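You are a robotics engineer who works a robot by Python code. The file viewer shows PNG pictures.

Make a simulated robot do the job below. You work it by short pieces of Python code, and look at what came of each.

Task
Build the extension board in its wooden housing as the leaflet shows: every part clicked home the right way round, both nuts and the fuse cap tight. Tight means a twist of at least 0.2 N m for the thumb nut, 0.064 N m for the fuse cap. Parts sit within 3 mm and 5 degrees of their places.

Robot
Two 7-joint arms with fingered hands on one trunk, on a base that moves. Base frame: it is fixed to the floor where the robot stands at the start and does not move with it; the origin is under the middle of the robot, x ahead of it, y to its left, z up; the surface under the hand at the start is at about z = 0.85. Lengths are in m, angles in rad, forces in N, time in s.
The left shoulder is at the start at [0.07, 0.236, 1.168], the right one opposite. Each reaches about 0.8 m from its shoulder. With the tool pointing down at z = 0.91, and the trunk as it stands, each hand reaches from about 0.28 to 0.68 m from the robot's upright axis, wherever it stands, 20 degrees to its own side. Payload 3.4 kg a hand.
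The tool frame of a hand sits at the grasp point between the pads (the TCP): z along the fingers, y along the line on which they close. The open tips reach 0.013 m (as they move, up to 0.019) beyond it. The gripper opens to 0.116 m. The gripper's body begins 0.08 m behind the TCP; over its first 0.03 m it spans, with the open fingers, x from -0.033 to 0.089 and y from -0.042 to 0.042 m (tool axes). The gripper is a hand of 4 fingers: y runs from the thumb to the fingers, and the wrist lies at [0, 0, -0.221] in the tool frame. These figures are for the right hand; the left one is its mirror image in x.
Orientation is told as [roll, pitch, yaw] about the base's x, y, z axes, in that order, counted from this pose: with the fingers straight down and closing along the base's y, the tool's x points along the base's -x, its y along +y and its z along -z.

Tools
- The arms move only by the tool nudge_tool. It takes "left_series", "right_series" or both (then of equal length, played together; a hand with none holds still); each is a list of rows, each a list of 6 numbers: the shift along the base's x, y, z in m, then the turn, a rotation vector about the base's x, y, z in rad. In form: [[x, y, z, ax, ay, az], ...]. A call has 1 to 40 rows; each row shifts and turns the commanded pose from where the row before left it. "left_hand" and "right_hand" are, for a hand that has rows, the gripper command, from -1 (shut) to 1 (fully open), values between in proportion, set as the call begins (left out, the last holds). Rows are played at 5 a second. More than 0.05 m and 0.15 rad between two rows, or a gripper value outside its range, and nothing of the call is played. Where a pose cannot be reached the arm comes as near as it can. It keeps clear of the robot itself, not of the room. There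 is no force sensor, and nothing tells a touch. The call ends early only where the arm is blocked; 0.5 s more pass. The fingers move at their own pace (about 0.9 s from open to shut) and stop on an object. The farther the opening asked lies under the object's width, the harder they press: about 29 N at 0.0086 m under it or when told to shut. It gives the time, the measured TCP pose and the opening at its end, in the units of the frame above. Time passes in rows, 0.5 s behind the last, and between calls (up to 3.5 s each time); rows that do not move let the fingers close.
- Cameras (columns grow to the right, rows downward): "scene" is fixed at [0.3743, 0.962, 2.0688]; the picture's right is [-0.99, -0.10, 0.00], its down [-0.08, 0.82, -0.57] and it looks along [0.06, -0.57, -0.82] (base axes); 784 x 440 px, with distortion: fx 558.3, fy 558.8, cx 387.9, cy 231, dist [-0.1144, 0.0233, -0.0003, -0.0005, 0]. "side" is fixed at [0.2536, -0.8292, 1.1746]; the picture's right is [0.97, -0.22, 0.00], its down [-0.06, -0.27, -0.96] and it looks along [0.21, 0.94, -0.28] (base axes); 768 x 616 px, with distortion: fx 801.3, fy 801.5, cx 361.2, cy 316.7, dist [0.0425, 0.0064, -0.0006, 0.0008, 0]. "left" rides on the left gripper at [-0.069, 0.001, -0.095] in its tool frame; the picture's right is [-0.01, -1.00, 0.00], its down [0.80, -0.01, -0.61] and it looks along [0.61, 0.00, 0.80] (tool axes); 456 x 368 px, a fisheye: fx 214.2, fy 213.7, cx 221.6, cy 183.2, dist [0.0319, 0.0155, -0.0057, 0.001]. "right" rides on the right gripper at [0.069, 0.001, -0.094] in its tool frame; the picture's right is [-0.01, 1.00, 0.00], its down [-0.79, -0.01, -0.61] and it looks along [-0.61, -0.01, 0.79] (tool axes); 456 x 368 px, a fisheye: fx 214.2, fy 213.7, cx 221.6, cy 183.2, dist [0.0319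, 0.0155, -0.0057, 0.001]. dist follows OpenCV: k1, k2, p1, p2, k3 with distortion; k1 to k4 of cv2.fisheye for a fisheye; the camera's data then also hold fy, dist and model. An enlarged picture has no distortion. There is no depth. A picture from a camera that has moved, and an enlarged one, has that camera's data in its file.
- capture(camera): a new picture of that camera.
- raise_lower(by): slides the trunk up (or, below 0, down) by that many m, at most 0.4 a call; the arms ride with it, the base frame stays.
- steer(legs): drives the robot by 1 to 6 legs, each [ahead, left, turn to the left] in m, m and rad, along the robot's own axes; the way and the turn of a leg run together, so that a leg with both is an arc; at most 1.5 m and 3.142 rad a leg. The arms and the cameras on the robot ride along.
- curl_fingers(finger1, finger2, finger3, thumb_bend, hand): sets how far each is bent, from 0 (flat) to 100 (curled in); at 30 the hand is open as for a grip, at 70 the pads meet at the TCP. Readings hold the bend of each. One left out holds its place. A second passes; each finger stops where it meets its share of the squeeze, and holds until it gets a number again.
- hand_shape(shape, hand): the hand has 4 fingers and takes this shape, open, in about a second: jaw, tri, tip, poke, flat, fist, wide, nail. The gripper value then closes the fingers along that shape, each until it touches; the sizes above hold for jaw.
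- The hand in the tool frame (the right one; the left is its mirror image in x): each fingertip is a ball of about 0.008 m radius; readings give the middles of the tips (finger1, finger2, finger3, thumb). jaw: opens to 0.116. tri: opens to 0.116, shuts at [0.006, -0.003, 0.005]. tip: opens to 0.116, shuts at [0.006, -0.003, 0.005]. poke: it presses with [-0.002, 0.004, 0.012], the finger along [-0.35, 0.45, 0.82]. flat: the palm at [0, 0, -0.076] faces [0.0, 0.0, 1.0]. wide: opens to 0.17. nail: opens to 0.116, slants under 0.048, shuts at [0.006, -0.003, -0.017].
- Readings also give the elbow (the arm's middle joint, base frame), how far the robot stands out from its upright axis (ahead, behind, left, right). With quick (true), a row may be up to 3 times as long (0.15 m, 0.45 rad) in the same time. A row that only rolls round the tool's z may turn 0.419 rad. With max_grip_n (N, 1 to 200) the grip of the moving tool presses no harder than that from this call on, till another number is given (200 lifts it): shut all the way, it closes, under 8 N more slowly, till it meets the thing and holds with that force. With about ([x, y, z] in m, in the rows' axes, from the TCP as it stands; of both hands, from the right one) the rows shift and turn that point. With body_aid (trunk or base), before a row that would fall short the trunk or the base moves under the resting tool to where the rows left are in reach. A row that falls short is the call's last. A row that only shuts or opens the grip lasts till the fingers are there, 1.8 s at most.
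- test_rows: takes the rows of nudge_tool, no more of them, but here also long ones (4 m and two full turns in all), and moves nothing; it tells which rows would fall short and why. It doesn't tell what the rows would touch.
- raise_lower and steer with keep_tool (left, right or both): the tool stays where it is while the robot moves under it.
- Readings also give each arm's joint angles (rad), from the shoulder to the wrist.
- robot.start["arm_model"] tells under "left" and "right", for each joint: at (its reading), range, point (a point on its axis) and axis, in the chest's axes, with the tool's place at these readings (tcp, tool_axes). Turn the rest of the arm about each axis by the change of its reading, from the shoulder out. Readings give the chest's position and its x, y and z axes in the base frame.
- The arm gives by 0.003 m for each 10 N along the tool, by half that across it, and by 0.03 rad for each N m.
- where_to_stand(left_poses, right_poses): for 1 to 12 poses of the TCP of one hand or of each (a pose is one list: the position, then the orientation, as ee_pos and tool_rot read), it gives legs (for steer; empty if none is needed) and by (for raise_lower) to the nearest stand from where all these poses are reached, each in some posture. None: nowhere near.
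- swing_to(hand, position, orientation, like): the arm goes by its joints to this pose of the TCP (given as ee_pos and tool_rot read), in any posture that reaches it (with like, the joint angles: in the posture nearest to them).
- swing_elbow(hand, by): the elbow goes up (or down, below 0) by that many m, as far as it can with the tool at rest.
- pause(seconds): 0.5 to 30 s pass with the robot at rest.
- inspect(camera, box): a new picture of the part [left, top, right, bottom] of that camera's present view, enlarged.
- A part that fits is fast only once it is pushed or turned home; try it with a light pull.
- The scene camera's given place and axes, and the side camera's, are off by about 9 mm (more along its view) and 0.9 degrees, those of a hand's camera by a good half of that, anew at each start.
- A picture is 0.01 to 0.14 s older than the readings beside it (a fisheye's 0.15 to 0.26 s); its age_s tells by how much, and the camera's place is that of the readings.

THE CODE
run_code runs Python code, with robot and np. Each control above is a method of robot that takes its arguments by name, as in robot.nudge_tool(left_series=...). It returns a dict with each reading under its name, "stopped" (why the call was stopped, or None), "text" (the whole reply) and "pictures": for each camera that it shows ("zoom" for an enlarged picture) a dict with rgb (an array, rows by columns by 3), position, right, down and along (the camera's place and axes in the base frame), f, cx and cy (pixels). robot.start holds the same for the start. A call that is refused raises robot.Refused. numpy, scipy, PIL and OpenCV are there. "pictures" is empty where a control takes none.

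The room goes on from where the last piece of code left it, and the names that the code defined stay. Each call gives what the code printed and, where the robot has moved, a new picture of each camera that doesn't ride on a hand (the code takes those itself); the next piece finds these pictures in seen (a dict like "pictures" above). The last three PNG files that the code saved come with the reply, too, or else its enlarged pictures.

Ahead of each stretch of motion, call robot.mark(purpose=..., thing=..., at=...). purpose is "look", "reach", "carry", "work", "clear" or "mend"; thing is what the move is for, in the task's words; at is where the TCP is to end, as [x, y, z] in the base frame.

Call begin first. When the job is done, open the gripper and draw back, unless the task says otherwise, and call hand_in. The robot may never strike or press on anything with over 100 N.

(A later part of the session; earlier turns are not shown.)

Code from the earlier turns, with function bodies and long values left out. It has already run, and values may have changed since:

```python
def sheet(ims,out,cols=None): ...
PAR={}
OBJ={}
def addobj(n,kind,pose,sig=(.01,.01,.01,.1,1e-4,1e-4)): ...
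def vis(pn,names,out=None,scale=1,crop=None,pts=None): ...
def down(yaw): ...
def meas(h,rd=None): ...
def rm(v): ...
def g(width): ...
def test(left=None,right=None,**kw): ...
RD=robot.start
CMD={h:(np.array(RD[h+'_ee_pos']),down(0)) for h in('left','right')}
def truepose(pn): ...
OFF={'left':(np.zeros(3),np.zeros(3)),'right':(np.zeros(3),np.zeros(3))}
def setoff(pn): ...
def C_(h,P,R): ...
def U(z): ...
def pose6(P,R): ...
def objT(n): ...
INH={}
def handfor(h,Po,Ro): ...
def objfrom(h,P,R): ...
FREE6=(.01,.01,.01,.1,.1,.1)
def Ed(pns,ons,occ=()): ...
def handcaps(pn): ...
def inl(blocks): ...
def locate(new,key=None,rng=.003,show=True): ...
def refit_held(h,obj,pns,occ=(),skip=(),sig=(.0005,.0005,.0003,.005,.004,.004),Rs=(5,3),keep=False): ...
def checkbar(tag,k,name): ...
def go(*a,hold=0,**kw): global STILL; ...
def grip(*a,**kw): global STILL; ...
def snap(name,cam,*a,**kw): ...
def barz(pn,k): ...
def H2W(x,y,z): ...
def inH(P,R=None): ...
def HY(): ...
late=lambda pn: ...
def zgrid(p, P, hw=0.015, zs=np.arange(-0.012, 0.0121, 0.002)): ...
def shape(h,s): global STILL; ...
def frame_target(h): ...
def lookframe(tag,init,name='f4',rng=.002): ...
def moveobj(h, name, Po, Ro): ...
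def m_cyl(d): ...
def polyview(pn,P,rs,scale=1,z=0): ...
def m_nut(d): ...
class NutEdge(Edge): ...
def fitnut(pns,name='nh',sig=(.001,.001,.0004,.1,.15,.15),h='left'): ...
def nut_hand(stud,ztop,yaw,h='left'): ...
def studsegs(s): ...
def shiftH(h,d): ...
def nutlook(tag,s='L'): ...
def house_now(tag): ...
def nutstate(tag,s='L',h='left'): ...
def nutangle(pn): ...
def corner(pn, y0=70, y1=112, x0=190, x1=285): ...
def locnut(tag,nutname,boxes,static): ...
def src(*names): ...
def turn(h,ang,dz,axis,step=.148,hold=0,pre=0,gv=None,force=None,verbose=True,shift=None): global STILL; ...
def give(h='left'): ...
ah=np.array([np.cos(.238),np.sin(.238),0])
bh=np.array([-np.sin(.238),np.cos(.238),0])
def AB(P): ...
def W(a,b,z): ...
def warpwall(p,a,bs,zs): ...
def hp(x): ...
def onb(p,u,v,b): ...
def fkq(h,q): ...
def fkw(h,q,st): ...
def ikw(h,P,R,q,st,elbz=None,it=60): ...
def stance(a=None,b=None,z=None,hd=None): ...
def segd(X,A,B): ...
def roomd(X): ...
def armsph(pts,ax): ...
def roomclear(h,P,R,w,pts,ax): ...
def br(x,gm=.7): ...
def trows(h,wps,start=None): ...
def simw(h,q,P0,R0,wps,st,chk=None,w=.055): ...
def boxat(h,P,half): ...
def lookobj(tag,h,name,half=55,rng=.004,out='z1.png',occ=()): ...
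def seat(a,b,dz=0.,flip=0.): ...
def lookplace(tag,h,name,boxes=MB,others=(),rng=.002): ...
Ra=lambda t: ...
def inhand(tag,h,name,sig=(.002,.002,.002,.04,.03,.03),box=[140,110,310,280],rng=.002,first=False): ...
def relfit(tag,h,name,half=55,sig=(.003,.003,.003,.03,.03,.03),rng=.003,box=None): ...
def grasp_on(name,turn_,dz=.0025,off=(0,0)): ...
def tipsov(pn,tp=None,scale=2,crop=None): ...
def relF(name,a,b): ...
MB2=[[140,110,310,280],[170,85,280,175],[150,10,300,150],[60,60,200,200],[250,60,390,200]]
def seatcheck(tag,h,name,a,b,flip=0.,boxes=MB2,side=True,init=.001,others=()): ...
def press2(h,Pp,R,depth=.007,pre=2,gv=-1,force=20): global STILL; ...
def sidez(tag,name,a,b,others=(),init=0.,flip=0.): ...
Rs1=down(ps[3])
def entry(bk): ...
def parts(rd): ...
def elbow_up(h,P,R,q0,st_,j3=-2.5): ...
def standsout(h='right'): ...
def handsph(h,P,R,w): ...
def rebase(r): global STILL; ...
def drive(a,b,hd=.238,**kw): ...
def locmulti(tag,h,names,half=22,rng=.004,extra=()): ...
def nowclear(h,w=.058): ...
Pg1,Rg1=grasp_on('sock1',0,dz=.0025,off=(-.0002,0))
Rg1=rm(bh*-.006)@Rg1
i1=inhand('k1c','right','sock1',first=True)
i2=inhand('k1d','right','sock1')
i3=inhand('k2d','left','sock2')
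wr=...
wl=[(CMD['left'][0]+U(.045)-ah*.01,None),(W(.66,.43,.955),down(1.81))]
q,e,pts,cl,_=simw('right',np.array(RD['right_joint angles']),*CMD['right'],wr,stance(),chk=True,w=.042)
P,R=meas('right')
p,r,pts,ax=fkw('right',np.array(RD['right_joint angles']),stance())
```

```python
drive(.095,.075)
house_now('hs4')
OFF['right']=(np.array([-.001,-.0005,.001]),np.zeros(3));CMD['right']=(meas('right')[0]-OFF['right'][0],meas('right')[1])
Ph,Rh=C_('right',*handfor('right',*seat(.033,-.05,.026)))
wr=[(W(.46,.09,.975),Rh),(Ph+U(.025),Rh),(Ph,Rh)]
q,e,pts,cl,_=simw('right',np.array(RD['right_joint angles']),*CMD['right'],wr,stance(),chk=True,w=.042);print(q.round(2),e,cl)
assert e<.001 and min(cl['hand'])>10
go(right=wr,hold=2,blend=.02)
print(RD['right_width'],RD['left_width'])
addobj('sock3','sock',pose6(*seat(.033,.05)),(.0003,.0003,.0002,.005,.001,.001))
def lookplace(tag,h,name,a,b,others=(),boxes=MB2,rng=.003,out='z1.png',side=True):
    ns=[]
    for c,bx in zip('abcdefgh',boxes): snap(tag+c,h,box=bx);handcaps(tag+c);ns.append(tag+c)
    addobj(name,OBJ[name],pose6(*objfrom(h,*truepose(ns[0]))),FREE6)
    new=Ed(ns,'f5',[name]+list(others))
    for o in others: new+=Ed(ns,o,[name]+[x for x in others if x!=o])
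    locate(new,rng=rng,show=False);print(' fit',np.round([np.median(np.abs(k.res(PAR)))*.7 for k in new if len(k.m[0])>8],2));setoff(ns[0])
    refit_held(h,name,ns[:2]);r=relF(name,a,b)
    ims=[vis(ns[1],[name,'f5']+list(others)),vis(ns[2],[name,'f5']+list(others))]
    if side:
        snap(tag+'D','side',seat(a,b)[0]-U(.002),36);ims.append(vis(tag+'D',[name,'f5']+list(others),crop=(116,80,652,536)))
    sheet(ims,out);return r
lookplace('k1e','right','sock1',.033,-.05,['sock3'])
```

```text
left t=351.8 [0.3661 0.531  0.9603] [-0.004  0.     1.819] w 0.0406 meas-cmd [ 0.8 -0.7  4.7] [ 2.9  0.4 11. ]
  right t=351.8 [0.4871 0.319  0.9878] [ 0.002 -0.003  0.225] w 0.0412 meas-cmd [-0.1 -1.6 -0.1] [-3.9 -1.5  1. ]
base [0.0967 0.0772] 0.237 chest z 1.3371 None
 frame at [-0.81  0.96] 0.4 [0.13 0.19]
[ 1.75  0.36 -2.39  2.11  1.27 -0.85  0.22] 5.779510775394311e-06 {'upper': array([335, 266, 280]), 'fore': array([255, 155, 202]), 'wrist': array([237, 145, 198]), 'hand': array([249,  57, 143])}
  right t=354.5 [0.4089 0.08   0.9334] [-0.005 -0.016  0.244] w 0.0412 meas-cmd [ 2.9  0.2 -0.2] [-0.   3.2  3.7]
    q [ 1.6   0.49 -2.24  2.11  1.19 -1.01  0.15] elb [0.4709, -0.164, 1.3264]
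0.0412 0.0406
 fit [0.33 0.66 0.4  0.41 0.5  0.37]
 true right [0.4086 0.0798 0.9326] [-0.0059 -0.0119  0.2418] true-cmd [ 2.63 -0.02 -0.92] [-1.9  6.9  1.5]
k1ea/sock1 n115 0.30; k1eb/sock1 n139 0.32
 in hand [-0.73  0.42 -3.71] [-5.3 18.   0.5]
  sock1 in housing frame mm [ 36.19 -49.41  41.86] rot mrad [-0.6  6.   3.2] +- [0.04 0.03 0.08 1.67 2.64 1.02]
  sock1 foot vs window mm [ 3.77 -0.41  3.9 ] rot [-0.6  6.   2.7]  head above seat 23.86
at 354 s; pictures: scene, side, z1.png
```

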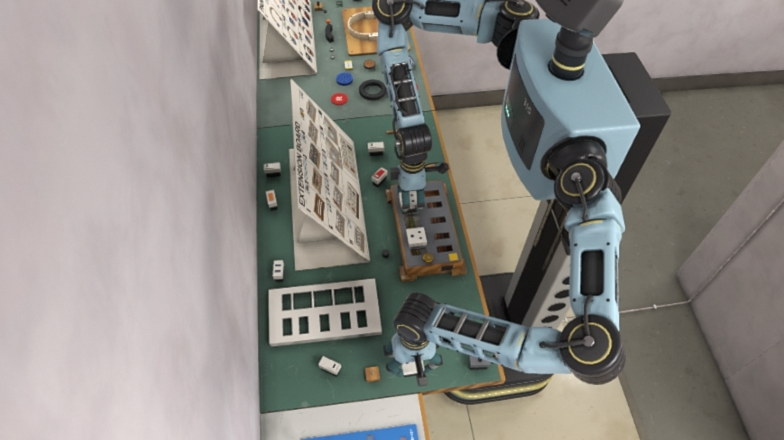

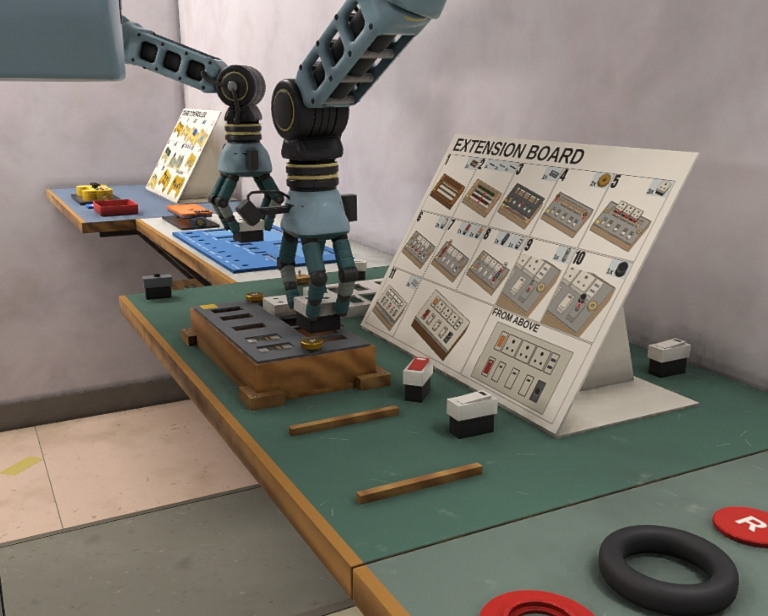

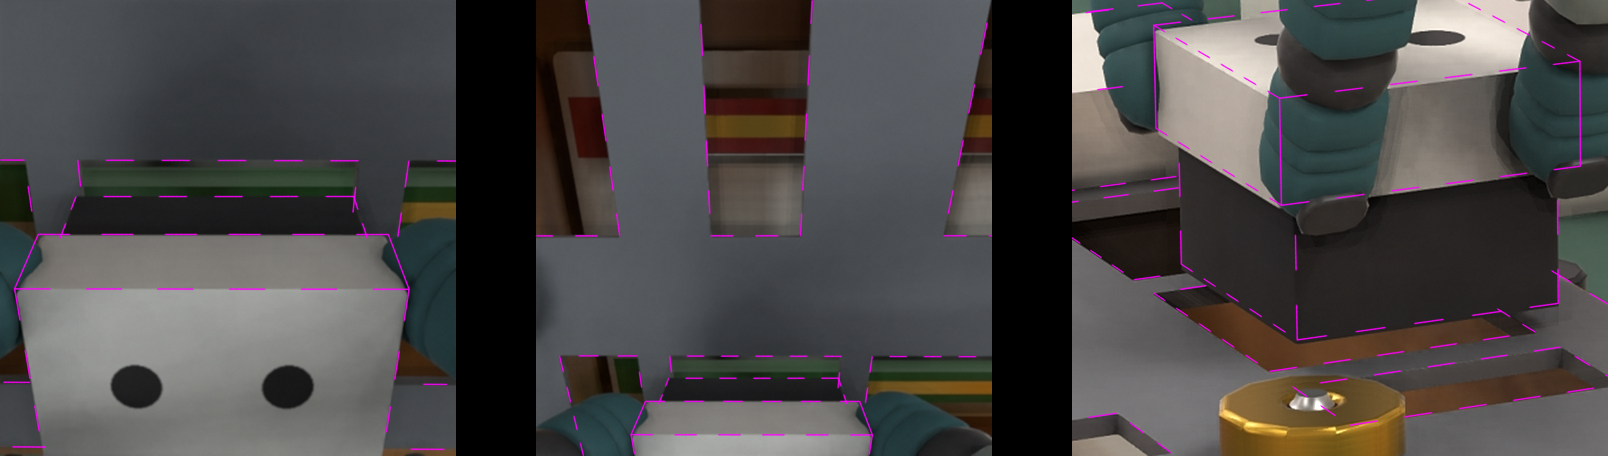

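```python
go(right=[moveobj('right','sock1',*seat(.033,-.05,.022))],v=.008,hold=2)
lookplace('k1f','right','sock1',.033,-.05,['sock3'])
```

```text
right t=355.2 [0.404  0.0806 0.9311] [-0.007 -0.024  0.234] w 0.0412 meas-cmd [ 2.   1.4 -0.6] [-2.   0.7 -3.6]
    q [ 1.59  0.48 -2.25  2.12  1.17 -1.02  0.19] elb [0.4719, -0.1621, 1.3236]
 fit [0.41 0.31 0.43 0.53 0.61 0.5 ]
 true right [0.4047 0.079  0.9305] [-0.0074 -0.0189  0.2336] true-cmd [ 2.61 -0.21 -1.14] [-3.6  5.6 -4. ]
k1fa/sock1 n117 0.23; k1fb/sock1 n137 0.14
 in hand [-0.76  0.41 -3.69] [-4.6 16.4  0.8]
  sock1 in housing frame mm [ 32.16 -49.19  39.74] rot mrad [-2.7 -2.4 -5.4] +- [0.04 0.03 0.08 1.62 2.55 0.99]
  sock1 foot vs window mm [ 0.04 -0.27  1.78] rot [-2.7 -2.4 -5.8]  head above seat 21.75
at 355 s; pictures: scene, side, z1.png
```

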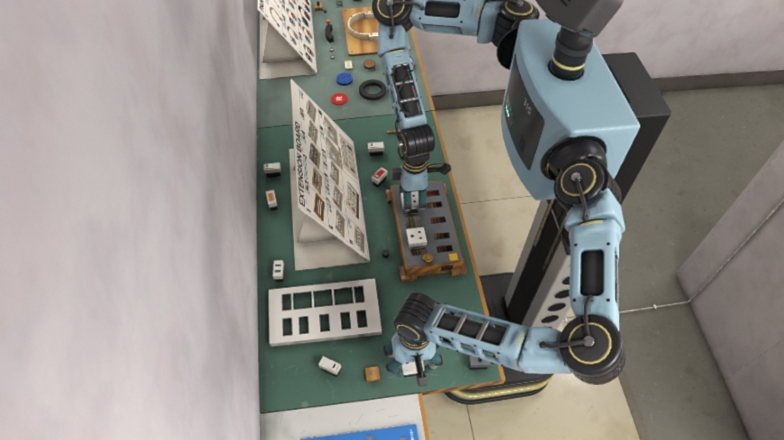

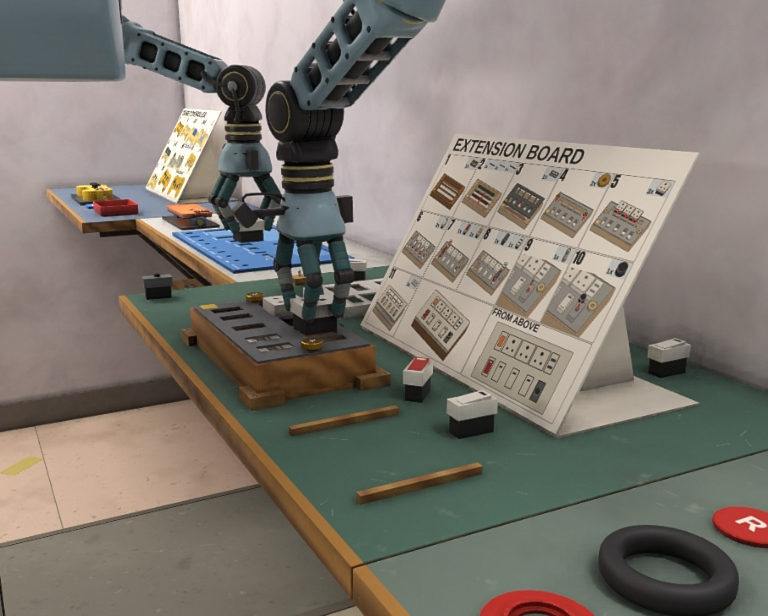

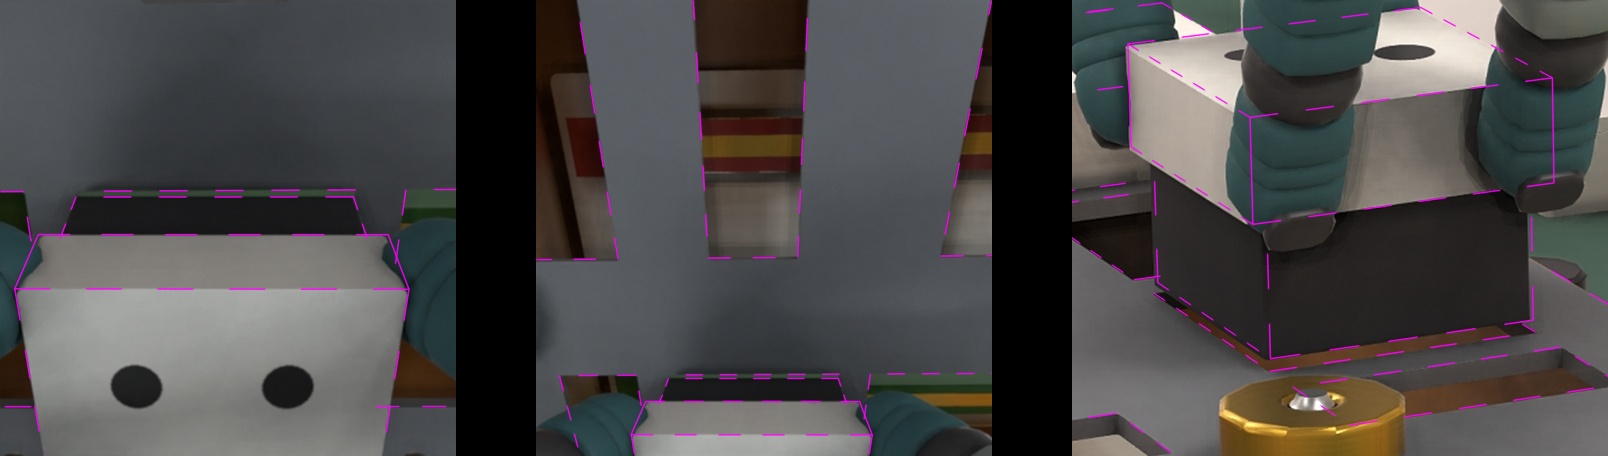

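```python
def enter(tag,h,name,a,b,others=(),flip=0.,da=0.,db=0.,dep=.005,boxes=MB2):
    z0=objT(name)[0][2]-.9125
    Pa,Ra_=moveobj(h,name,*seat(a+da,b+db,z0-.0004,flip))
    go(**{h:[(Pa,Ra_),(Pa-U(dep),Ra_)]},v=.002,hold=1,blend=.0005)
    d,e=lookplace(tag,h,name,a,b,others,boxes=boxes);return d[2]<-.0018 and np.abs(e).max()<.035
def lower_release(h,name,zrel,wopen,rise):
    z0=objT(name)[0][2]-.9125
    go(**{h:[(CMD[h][0]-U(z0-zrel),None)]},v=.004);grip(h,g(wopen));INH[h]=None
    go(**{h:[(CMD[h][0]+U(rise),None)]},v=.01)
ok=enter('k1g','right','sock1',.033,-.05,['sock3'],da=.0001);print(ok)
if ok:
    lower_release('right','sock1',.0055,.053,.019)
    sidez('k1hD','sock1',.033,-.05,init=.0013);vis('k1hD',['sock1_s','f5'],'z2.png')
```

```text
right t=356.7 [0.4041 0.0794 0.9271] [ 0.    -0.026  0.243] w 0.0404 meas-cmd [ 2.  -0.   0.8] [ 3.2 -2.6 -0.2]
    q [ 1.58  0.48 -2.25  2.11  1.15 -1.    0.18] elb [0.4719, -0.1601, 1.3215]
 fit [0.28 0.24 0.44 0.6  0.67 0.49]
 true right [0.4046 0.0789 0.9254] [ 0.0006 -0.0168  0.2422] true-cmd [ 2.41 -0.54 -0.89] [ 1.5  6.5 -1. ]
k1ga/sock1 n111 0.21; k1gb/sock1 n138 0.44
 in hand [-0.71  0.32 -3.74] [-4.9 13.9  1.6]
  sock1 in housing frame mm [ 31.99 -49.43  34.65] rot mrad [ 5.5 -3.   2.6] +- [0.04 0.03 0.08 1.7  2.6  1.19]
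  sock1 foot vs window mm [-0.12 -0.22 -3.32] rot [ 5.5 -3.   2.2]  head above seat 16.65
True
  right t=358.0 [0.404  0.0799 0.916 ] [-0.001 -0.027  0.243] w 0.0403 meas-cmd [1.9 0.5 0.9] [ 2.4 -3.8 -0.3]
    q [ 1.52  0.5  -2.23  2.09  1.11 -1.02  0.17] elb [0.4693, -0.1625, 1.308]
  right t=359.0 [0.4037 0.0797 0.9159] [-0.001 -0.025  0.243] w 0.0529 meas-cmd [1.6 0.3 0.8] [ 2.  -1.8 -0.3]
  right t=360.1 [0.4058 0.0799 0.9331] [ 0.001 -0.025  0.243] w 0.0529 meas-cmd [ 3.7  0.5 -1. ] [ 3.9 -1.4 -0.2]
    q [ 1.56  0.52 -2.21  2.13  1.15 -1.05  0.16] elb [0.4697, -0.1704, 1.3163]
  sock1_s foot vs window mm [  0.09  -0.02 -18.83] rot [-1.3  1.  -2.3]  head above seat 1.13
at 360 s; pictures: scene, side, z1.png, z2.png
```

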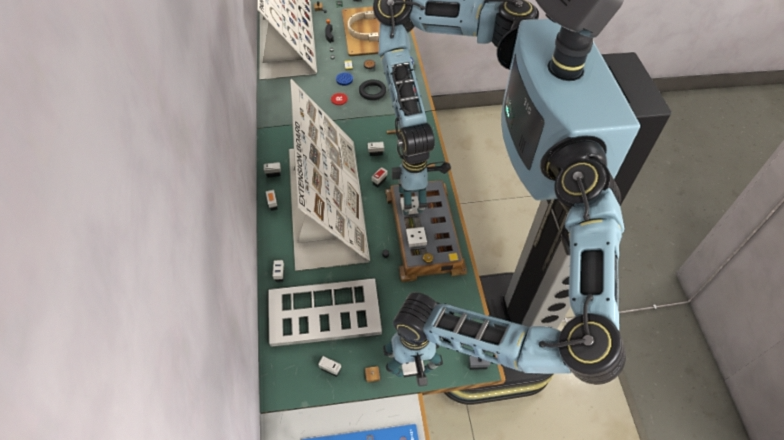

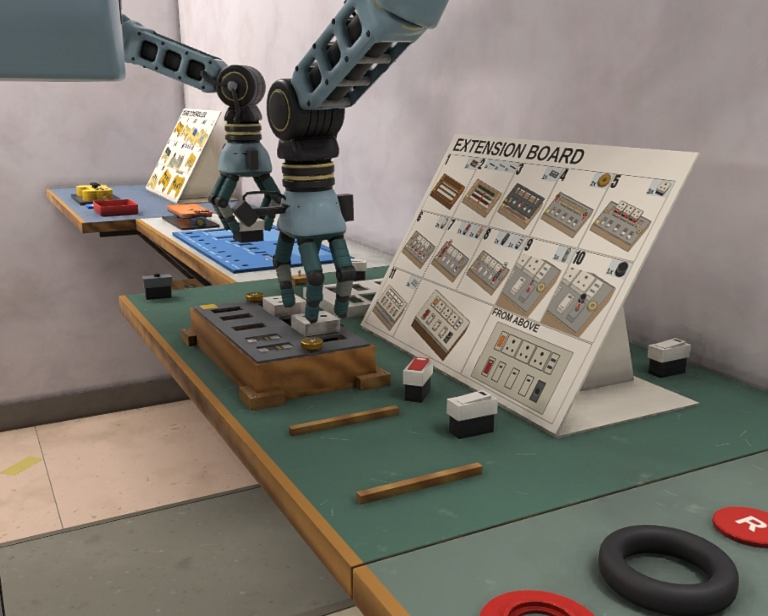

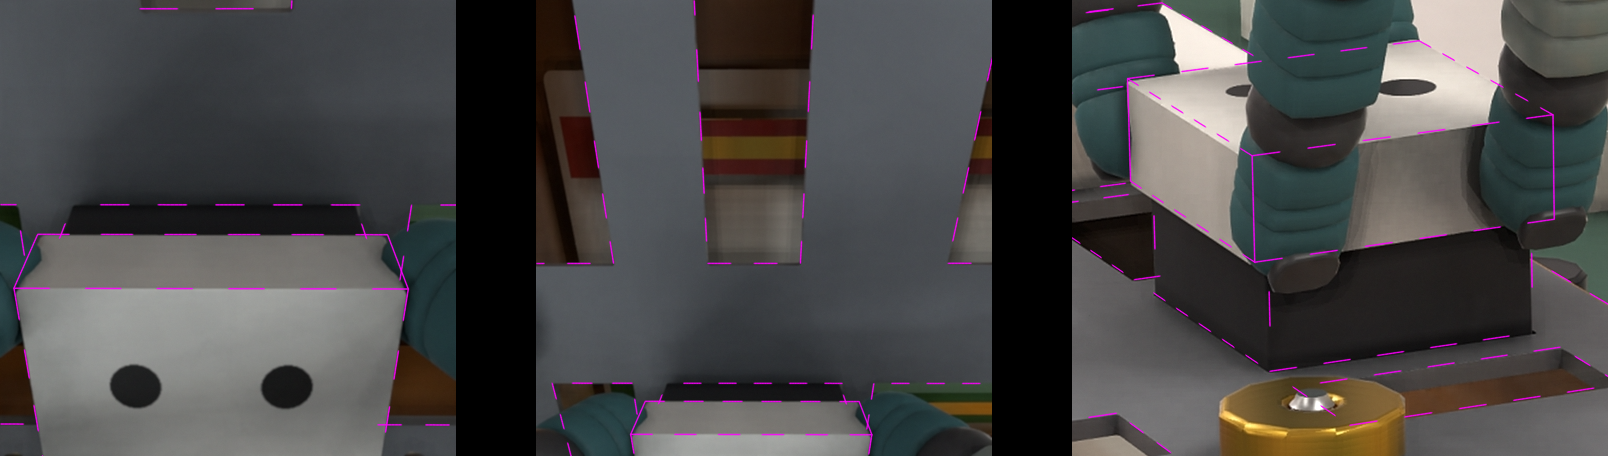

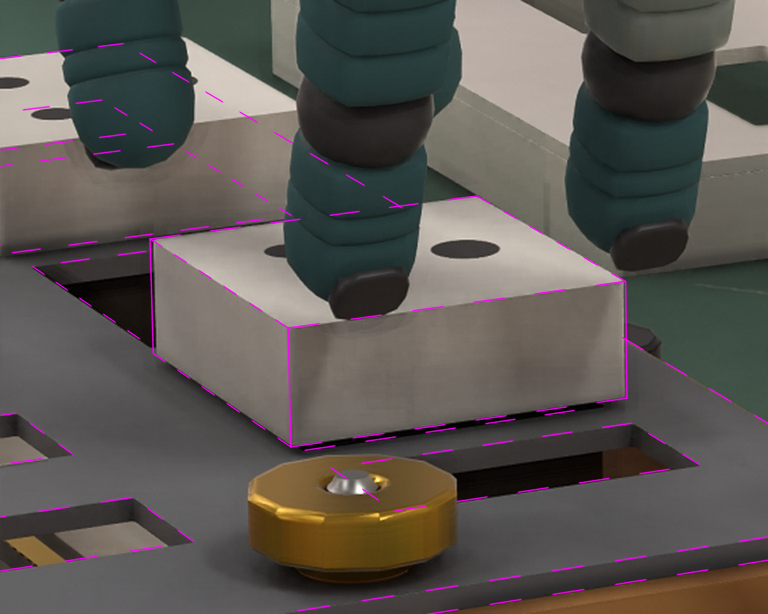

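```python
robot.mark(purpose="work",thing="socket",at=[float(x) for x in seat(.033,-.05,.0145)[0]])
OFF['right']=(OFF['right'][0]+[.0008,0,-.0008],OFF['right'][1])
press2('right',seat(.033,-.05,.0145)[0],down(PAR['P:f5'][3]),depth=.007,pre=3)
sidez('k1iD','sock1',.033,-.05);vis('k1iD',['sock1_s','f5'],'z2.png');None
```

```text
right t=362.3 [0.4029 0.0821 0.9274] [ 0.    -0.002  0.238] w 0.0042 meas-cmd [0.9 1.8 5.7] [ 2.   4.5 -1.5]
  TCP over contact mm 0.4, force about 25 N
  sock1_s foot vs window mm [  0.09   0.06 -19.94] rot [ -1.3  -2.4 -10.4]  head above seat 0.02
at 362 s; pictures: scene, side, z2.png
```

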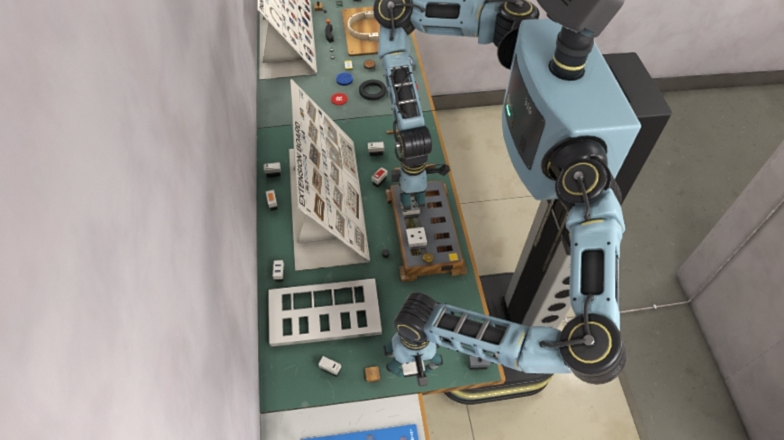

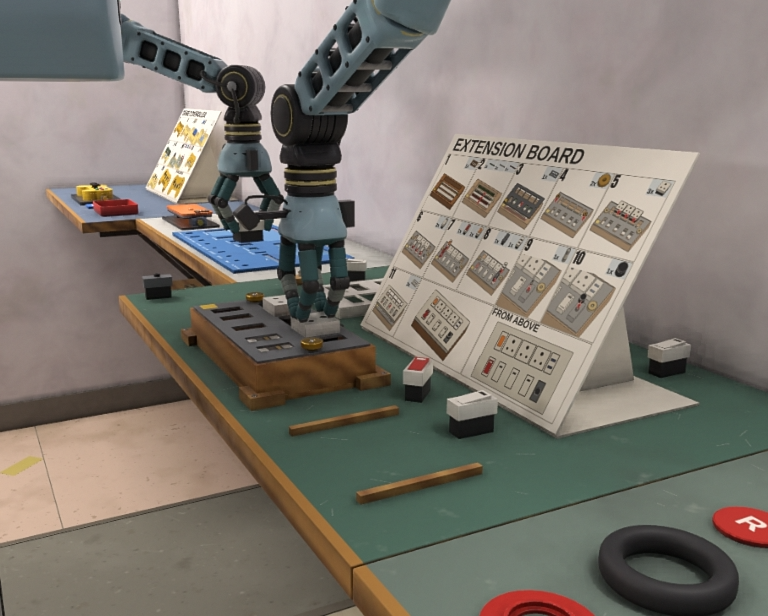

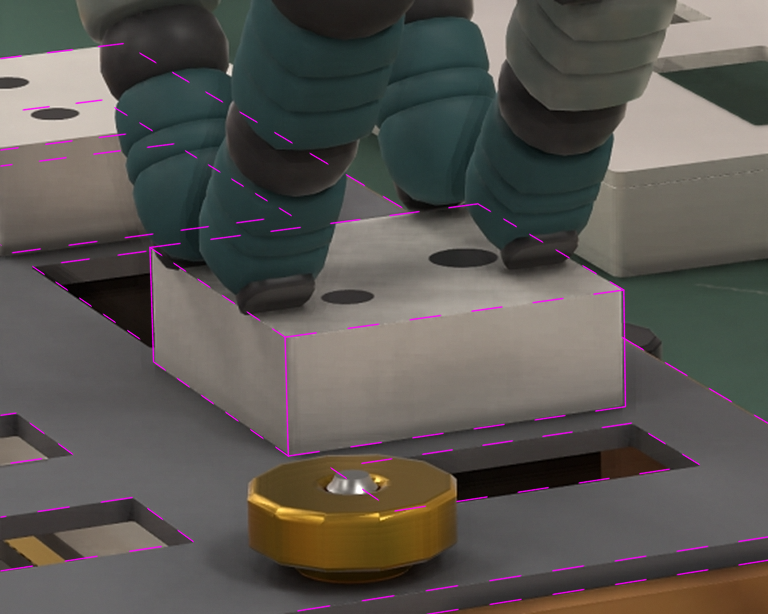

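```python
p3=PAR['P:sw3'];Rw3=down(p3[3]);Pw3=np.r_[p3[:2],.882]
OFF['left']=(np.array([.0005,0,.004]),np.array([0,0,.008]));CMD['left']=(meas('left')[0]-OFF['left'][0],rm(-OFF['left'][1])@meas('left')[1])
Ph,Rh=C_('left',*handfor('left',*seat(.033,0,.039)))
wl=[(W(.44,.25,.965),Rh),(Ph+U(.012),Rh),(Ph,Rh)]
wr=[(CMD['right'][0]+U(.035),CMD['right'][1]),C_('right',W(.46,-.22,.95),Rw3),C_('right',Pw3+U(.03),Rw3)]
test(left=wl,right=wr,blend=.02)
robot.mark(purpose="carry",thing="socket",at=[float(x) for x in Ph])
go(left=wl,right=wr,rg=g(.036),hold=2,blend=.02,v=.035)
print(RD['left_width'])
addobj('sock1','sock',pose6(*seat(.033,-.05)),(.0003,.0003,.0002,.005,.001,.001))
lookplace('k2e','left','sock2',.033,0,['sock3','sock1'])
ns=lookobj('w3a','right','sw3',half=45,out='z2.png')
```

```text
13 rows: every row is in reach
left fingertips at the last pose, as now bent (base frame): [[0.363, 0.141, 0.943], [0.371, 0.104, 0.944], [0.426, 0.117, 0.944], [0.417, 0.153, 0.943]]
right fingertips at the last pose, as now bent (base frame): [[0.5, -0.137, 0.908], [0.535, -0.121, 0.908], [0.54, -0.145, 0.908], [0.504, -0.155, 0.908]]
  left t=366.4 [0.394  0.1276 0.9475] [-0.001  0.002  1.803] w 0.0407 meas-cmd [ 1.1 -0.5  4.8] [ 1.2 -1.7  7.7]
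    q [ 0.95  0.2  -1.56  1.79 -2.19  1.59  1.57] elb [0.3012, 0.4196, 1.18]
  right t=366.4 [ 0.5203 -0.1438  0.9138] [ 0.001 -0.008  0.203] w 0.0363 meas-cmd [ 1.8 -0.4  0.1] [ 4.1 -1.2 -2.5]
    q [ 1.45  1.26 -2.1   1.93  1.26 -0.98 -0.76] elb [0.3604, -0.3393, 1.3096]
0.0407
 fit [0.29 0.52 0.48 0.17 0.11 0.17 0.18 0.15 0.29 0.1  0.32]
 true left [0.3938 0.1255 0.9478] [-0.0029  0.0035  1.8041] true-cmd [ 0.91 -2.59  5.07] [ 0.2 -4.   8.9]
k2ea/sock2 n102 0.25; k2eb/sock2 n113 0.23
 in hand [-0.1  -0.17 -4.51] [  -1.3   -1.9 1565.4]
  sock2 in housing frame mm [32.03 -1.76 57.78] rot mrad [-2.2 -4.9  0.7] +- [0.03 0.05 0.09 1.8  1.22 2.52]
  sock2 foot vs window mm [ 0.02 -2.82 19.82] rot [-2.2 -4.9  0.3]  head above seat 39.79
 fit [0.21] [-0.5 -0.2  0.7 -1.2 -3.   1.1]
 true right [ 0.5214 -0.1453  0.9117] [-0.0001 -0.0075  0.1975] true-cmd [ 2.89 -1.89 -2.01] [ 2.9 -0.9 -8. ]
 obj in tool [-0.38  1.27 27.19] yaw diff -0.007
at 366 s; pictures: scene, side, z1.png, z2.png
```

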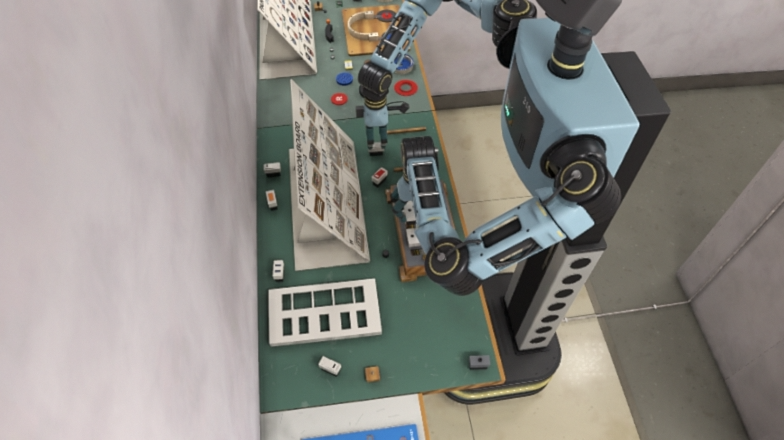

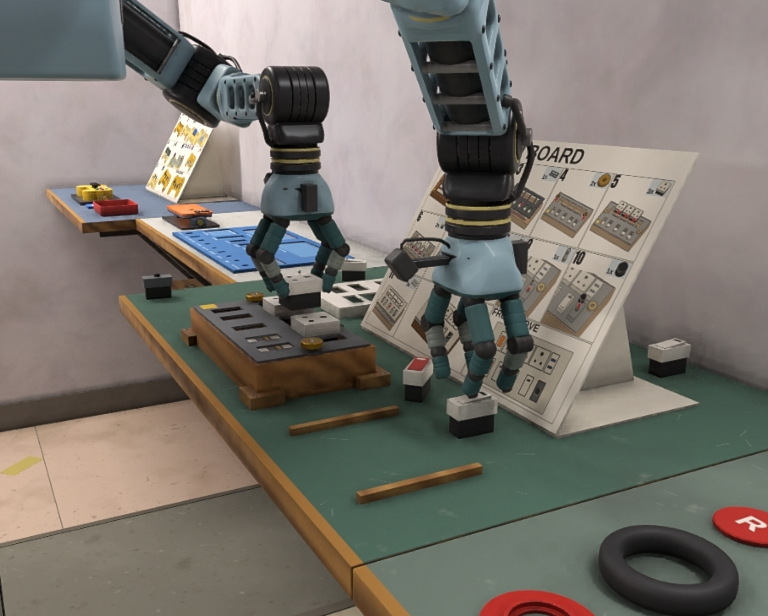

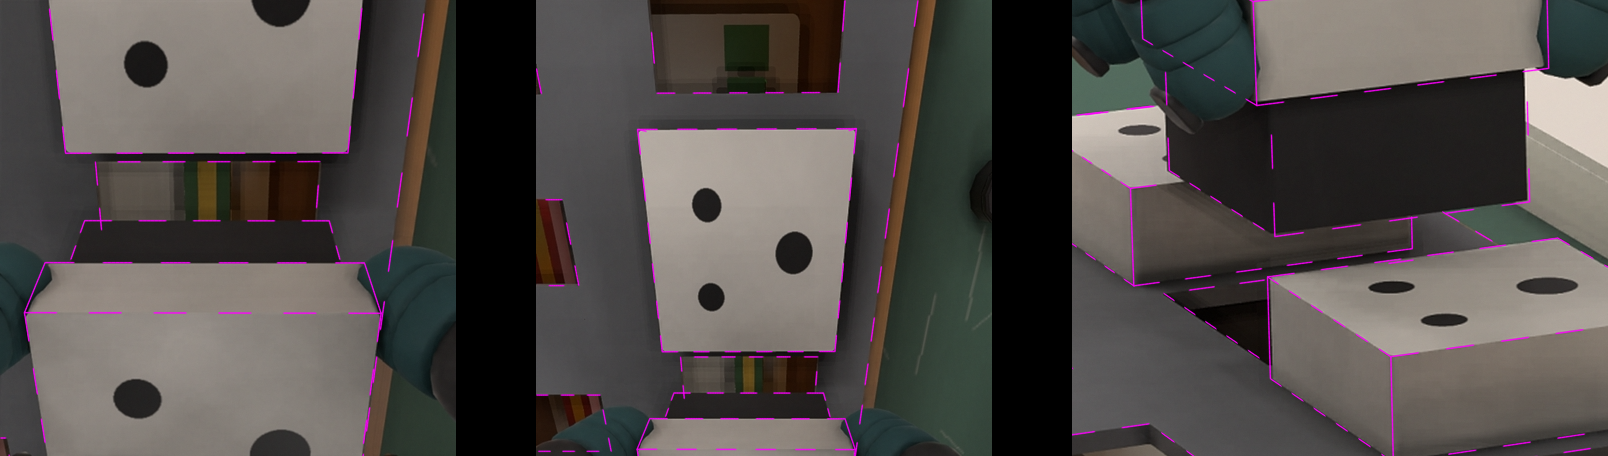

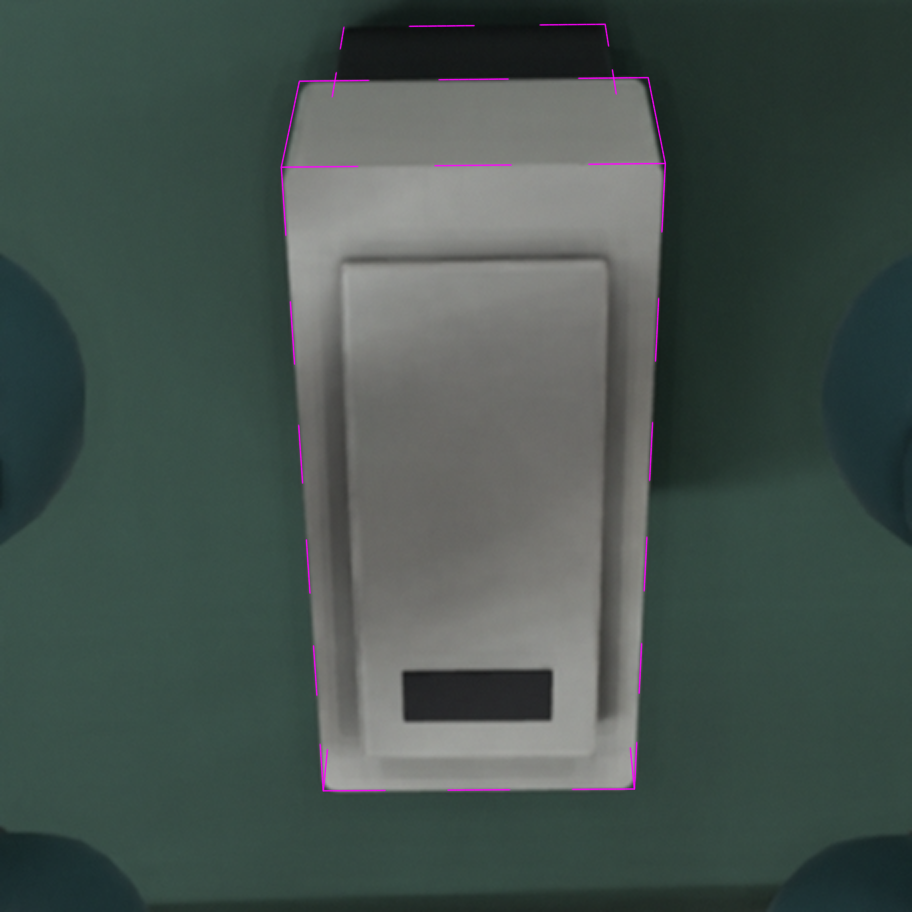

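```python
Pa,Ra2=moveobj('left','sock2',*seat(.033,0,.022))
PgR,RgR=grasp_on('sw3',0,dz=.0025,off=(-.0002,0))
go(left=[(Pa+U(.014),Ra2),(Pa,Ra2)],right=[C_('right',PgR+U(.02),RgR),C_('right',PgR,RgR)],v=.008,hold=2,blend=.003)
lookplace('k2f','left','sock2',.033,0,['sock3','sock1'])
i1=relfit('w3b','right','sw3',box=[160,110,290,260],sig=(.002,.002,.0015,.02,.008,.008));sheet([i1],'z2.png')
```

```text
left t=368.1 [0.3938 0.1316 0.9289] [0.008 0.002 1.803] w 0.0407 meas-cmd [1.5 0.8 4. ] [-1.8  1.8  8. ]
    q [ 0.93  0.21 -1.58  1.76 -2.21  1.55  1.55] elb [0.2964, 0.423, 1.1761]
  right t=368.1 [ 0.52   -0.1421  0.8826] [0.005 0.005 0.213] w 0.0363 meas-cmd [ 1.4  0.  -1.4] [6.8 5.1 0.5]
    q [ 1.38  1.19 -2.11  1.84  1.26 -0.91 -0.76] elb [0.3733, -0.3269, 1.299]
 fit [0.11 0.13 0.48 0.51 0.13 0.11 0.16 0.17 0.19 0.07 0.13]
 true left [0.3934 0.129  0.9302] [0.0082 0.0017 1.8038] true-cmd [ 1.09 -1.87  5.28] [-1.6  2.   8.8]
k2fa/sock2 n103 0.14; k2fb/sock2 n119 0.26
 in hand [-0.14 -0.19 -4.52] [   1.2   -4.1 1563.7]
  sock2 in housing frame mm [32.55  1.69 40.22] rot mrad [-2.9  4.1  2. ] +- [0.03 0.05 0.09 1.83 1.17 2.49]
  sock2 foot vs window mm [0.22 0.61 2.26] rot [-2.9  4.1  1.6]  head above seat 22.23
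w3b/sw3 n98 0.13
 true right [ 0.5208 -0.1427  0.8822] [0.0072 0.0061 0.2112] true-cmd [ 2.23 -0.58 -1.77] [ 8.7  6.6 -1.2]
 obj in tool [-0.8  -1.21 -2.26] [-4.3 -4.2 -3.3]
at 368 s; pictures: scene, side, z1.png, z2.png
```

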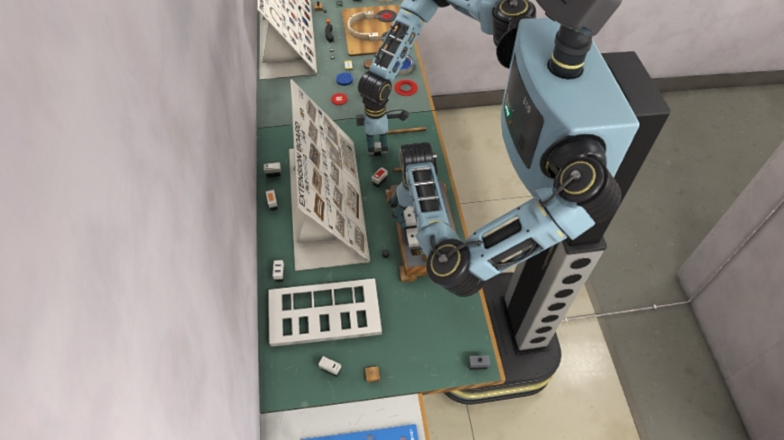

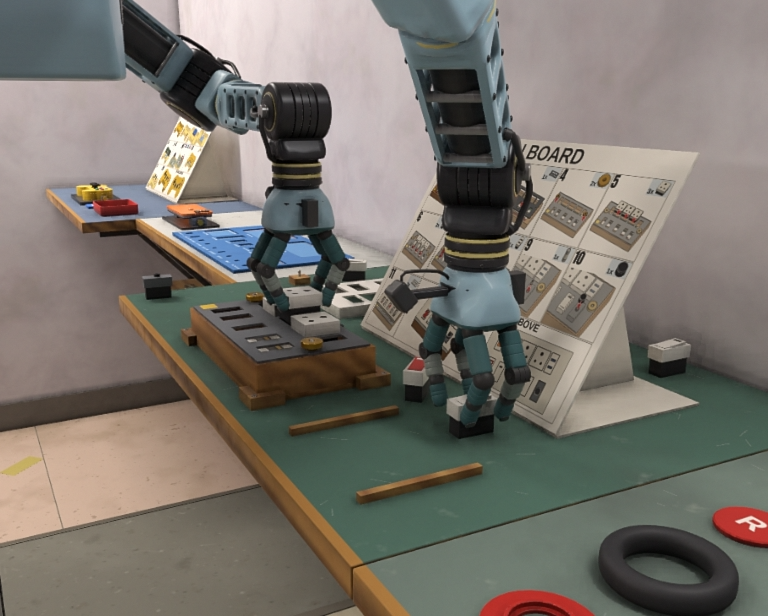

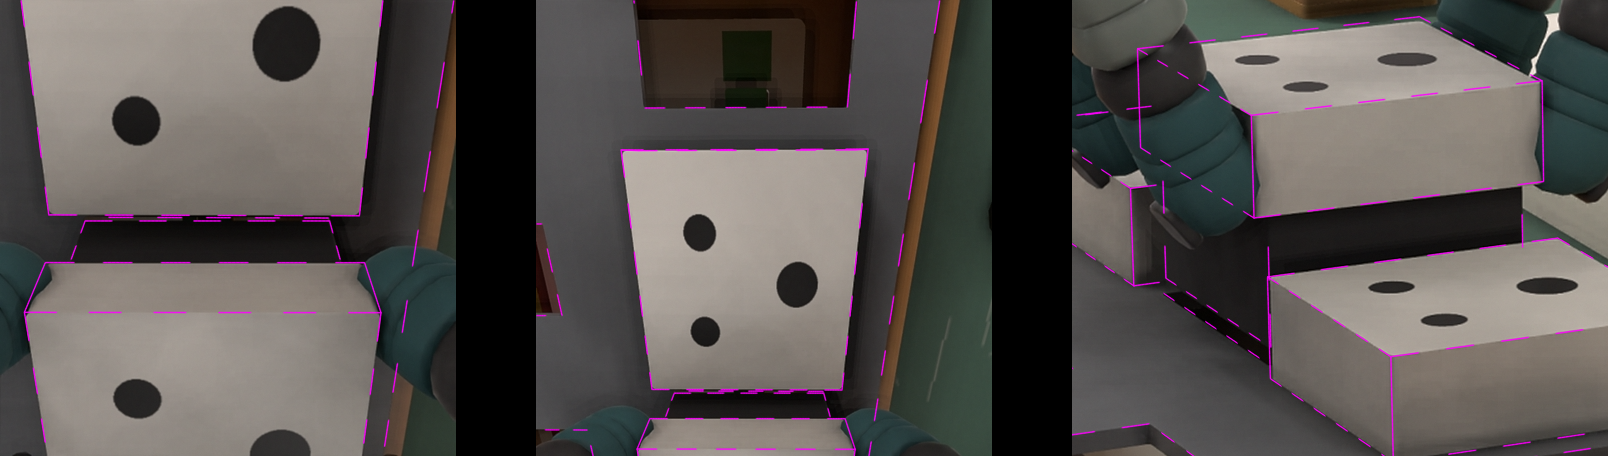

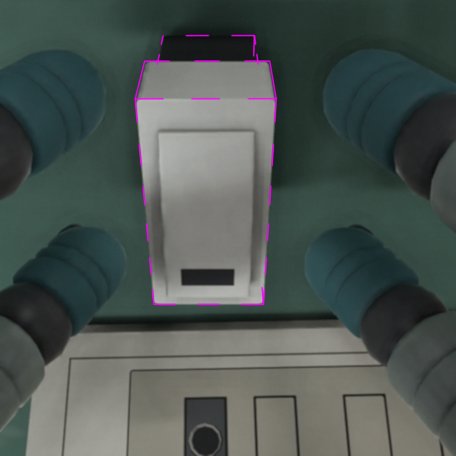

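```python
Pa,Ra2=moveobj('left','sock2',*seat(.033,0,.0218))
PgR,RgR=grasp_on('sw3',0,dz=.0028,off=(-.0001,0))
go(left=[(Pa,Ra2)],right=[C_('right',PgR,RgR)],v=.004)
go(left=[(Pa-U(.005),Ra2)],v=.002,hold=1)
d,e=lookplace('k2g','left','sock2',.033,0,['sock3','sock1'])
i1=relfit('w3c','right','sw3',box=[160,110,290,260],sig=(.002,.002,.0015,.02,.008,.008))
```

```text
left t=369.0 [0.3933 0.1313 0.9286] [ 0.001 -0.008  1.802] w 0.0407 meas-cmd [1.1 1.2 4.1] [5.7 0.5 8.6]
    q [ 0.93  0.2  -1.58  1.76 -2.22  1.56  1.56] elb [0.2963, 0.4186, 1.1762]
  right t=369.0 [ 0.522  -0.1419  0.8819] [-0.004 -0.006  0.213] w 0.0363 meas-cmd [ 2.4  1.3 -1.5] [ 3.6 -2.5  3.9]
    q [ 1.38  1.19 -2.11  1.84  1.24 -0.91 -0.75] elb [0.3717, -0.3279, 1.3003]
  left t=370.3 [0.3924 0.1309 0.9232] [ 0.001 -0.008  1.802] w 0.0407 meas-cmd [0.2 0.8 3.7] [5.7 0.5 8.6]
    q [ 0.92  0.2  -1.59  1.74 -2.22  1.54  1.56] elb [0.2941, 0.4174, 1.1761]
 fit [0.09 0.07 0.58 0.48 0.18 0.03 0.19 0.25 0.16 0.05 0.07]
 true left [0.3935 0.1284 0.9258] [-0.001  -0.0065  1.8037] true-cmd [ 1.35 -1.7   6.29] [ 4.7 -1.8 10.2]
k2ga/sock2 n110 0.39; k2gb/sock2 n121 0.20
 in hand [-0.03 -0.18 -4.58] [   7.9   -4.7 1562.3]
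  sock2 in housing frame mm [32.47  0.97 35.88] rot mrad [-1.4 -5.8  3.3] +- [0.03 0.05 0.1  1.82 1.23 2.63]
  sock2 foot vs window mm [ 0.49 -0.06 -2.09] rot [-1.4 -5.8  2.9]  head above seat 17.88
w3c/sw3 n99 0.12
 true right [ 0.5225 -0.1436  0.8803] [-0.0032 -0.0029  0.2115] true-cmd [ 2.93 -0.42 -3.18] [3.7 0.6 2.3]
 obj in tool [ 0.2   0.23 -3.28] [ 8.1  3.4 -2.6]
at 370 s; pictures: scene, side, z1.png
```

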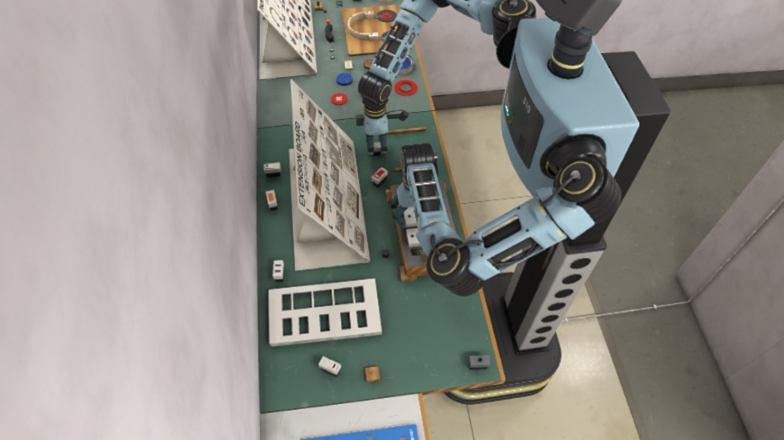

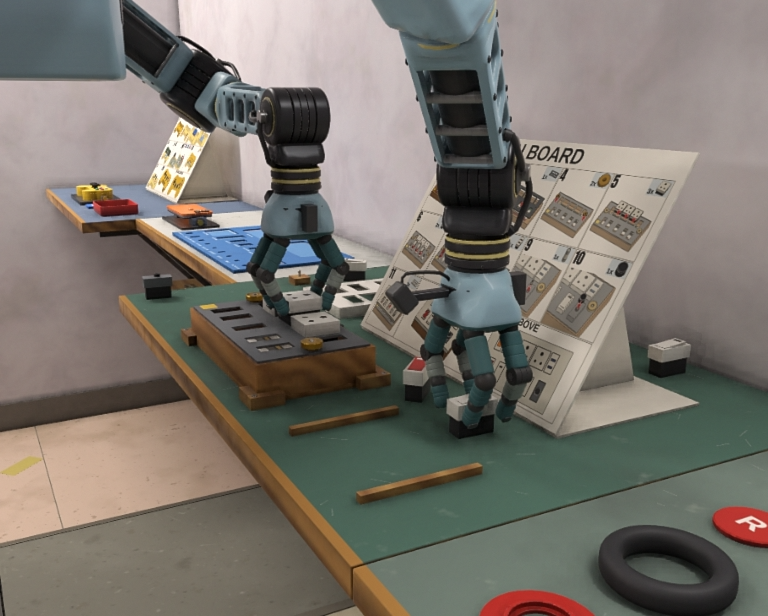

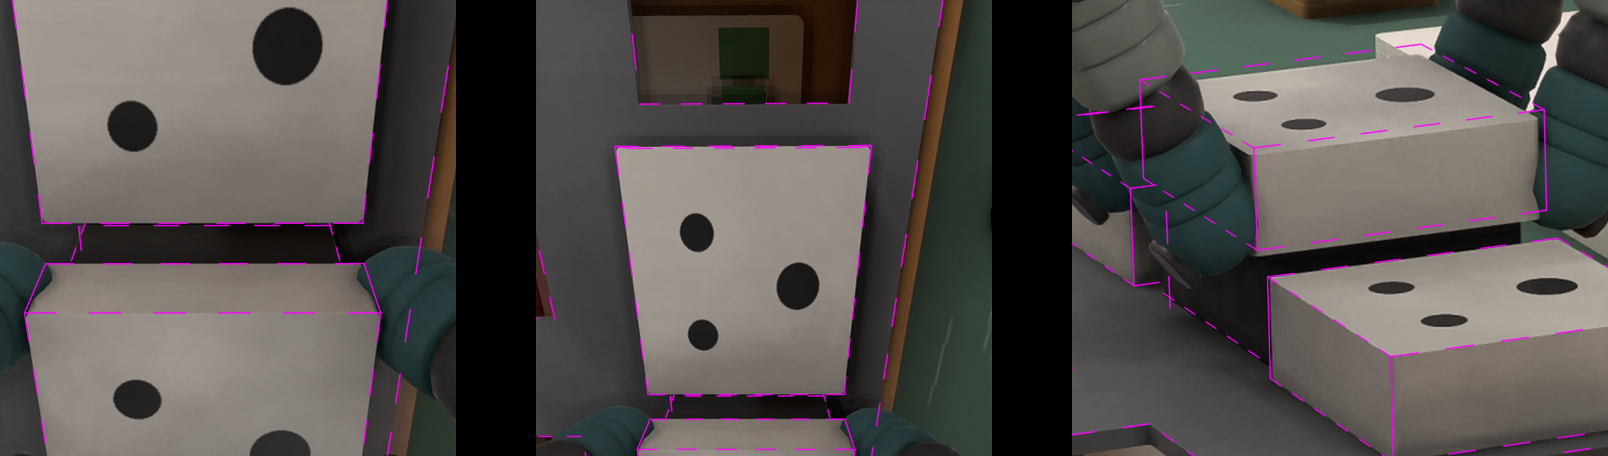

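```python
go(left=[(CMD['left'][0]-U(.0107),None)],right=[(CMD['right'][0]+U(1e-5),None)],rg=-1,force=10,v=.004)
print(RD['left_width'],RD['right_width'])
robot.mark(purpose="work",thing="socket",at=[float(x) for x in seat(.033,0,.0145)[0]])
grip('left',g(.053));INH['left']=None
i1=inhand('w3d','right','sw3',box=[160,110,290,260],first=True)
go(left=[(CMD['left'][0]+U(.019),None)],v=.01)
sidez('k2hD','sock2',.033,0,others=['sock1'],init=.0013);vis('k2hD',['sock2_s','f5'],'z1.png')
OFF['left']=(np.array([.0012,-.0018,.0052]),OFF['left'][1])
z=objT('sock2_s')[0][2]-.9125
if .0005<z<.0022:
    press2('left',seat(.033,0,.0145)[0],down(PAR['P:f5'][3]+np.pi/2),depth=.007,pre=3)
    sidez('k2iD','sock2',.033,0,others=['sock1']);vis('k2iD',['sock2_s','f5'],'z2.png')
```

```text
left t=371.8 [0.3947 0.1305 0.9126] [ 0.003 -0.008  1.802] w 0.0407 meas-cmd [2.5 0.4 3.8] [5.3 2.5 8.6]
    q [ 0.91  0.2  -1.6   1.72 -2.24  1.52  1.55] elb [0.2928, 0.4199, 1.1693]
  right t=371.8 [ 0.522  -0.1419  0.8818] [-0.004 -0.006  0.213] w 0.0198 meas-cmd [ 2.4  1.3 -1.7] [ 3.6 -2.5  3.9]
    q [ 1.38  1.19 -2.11  1.84  1.24 -0.91 -0.75] elb [0.3717, -0.3279, 1.3003]
0.0407 0.0198
  left t=372.8 [0.3949 0.1308 0.9124] [ 0.001 -0.008  1.802] w 0.0531 meas-cmd [2.7 0.7 3.6] [5.7 0.5 8.6]
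w3d/sw3 n90 0.11
 in hand [ 0.29  0.21 -3.94] [  1.3  15.2 -33.3]
   tips [[0.0184, 0.0163, 0.0053], [-0.0185, 0.0167, 0.0048], [-0.0195, -0.0162, 0.005], [0.0188, -0.0171, 0.0041]] 0.0198
  left t=373.9 [0.3932 0.131  0.9304] [ 0.001 -0.008  1.802] w 0.0528 meas-cmd [1.  0.9 2.6] [5.7 0.5 8.6]
    q [ 0.93  0.2  -1.58  1.76 -2.21  1.56  1.56] elb [0.2949, 0.4209, 1.1763]
  sock2_s foot vs window mm [ -0.09   0.22 -18.66] rot [ 5.1  2.4 -0.9]  head above seat 1.31
  left t=375.7 [0.393  0.1303 0.9267] [0.    0.    1.804] w 0.0251 meas-cmd [ 0.8  0.1 11.9] [ 4.7 -1.8  5. ]
  TCP over contact mm -0.3, force about 22 N
  sock2_s foot vs window mm [  0.32  -0.14 -19.98] rot [-2.3 -2.5  4.7]  head above seat -0.01
at 376 s; pictures: scene, side, z1.png, z2.png
```

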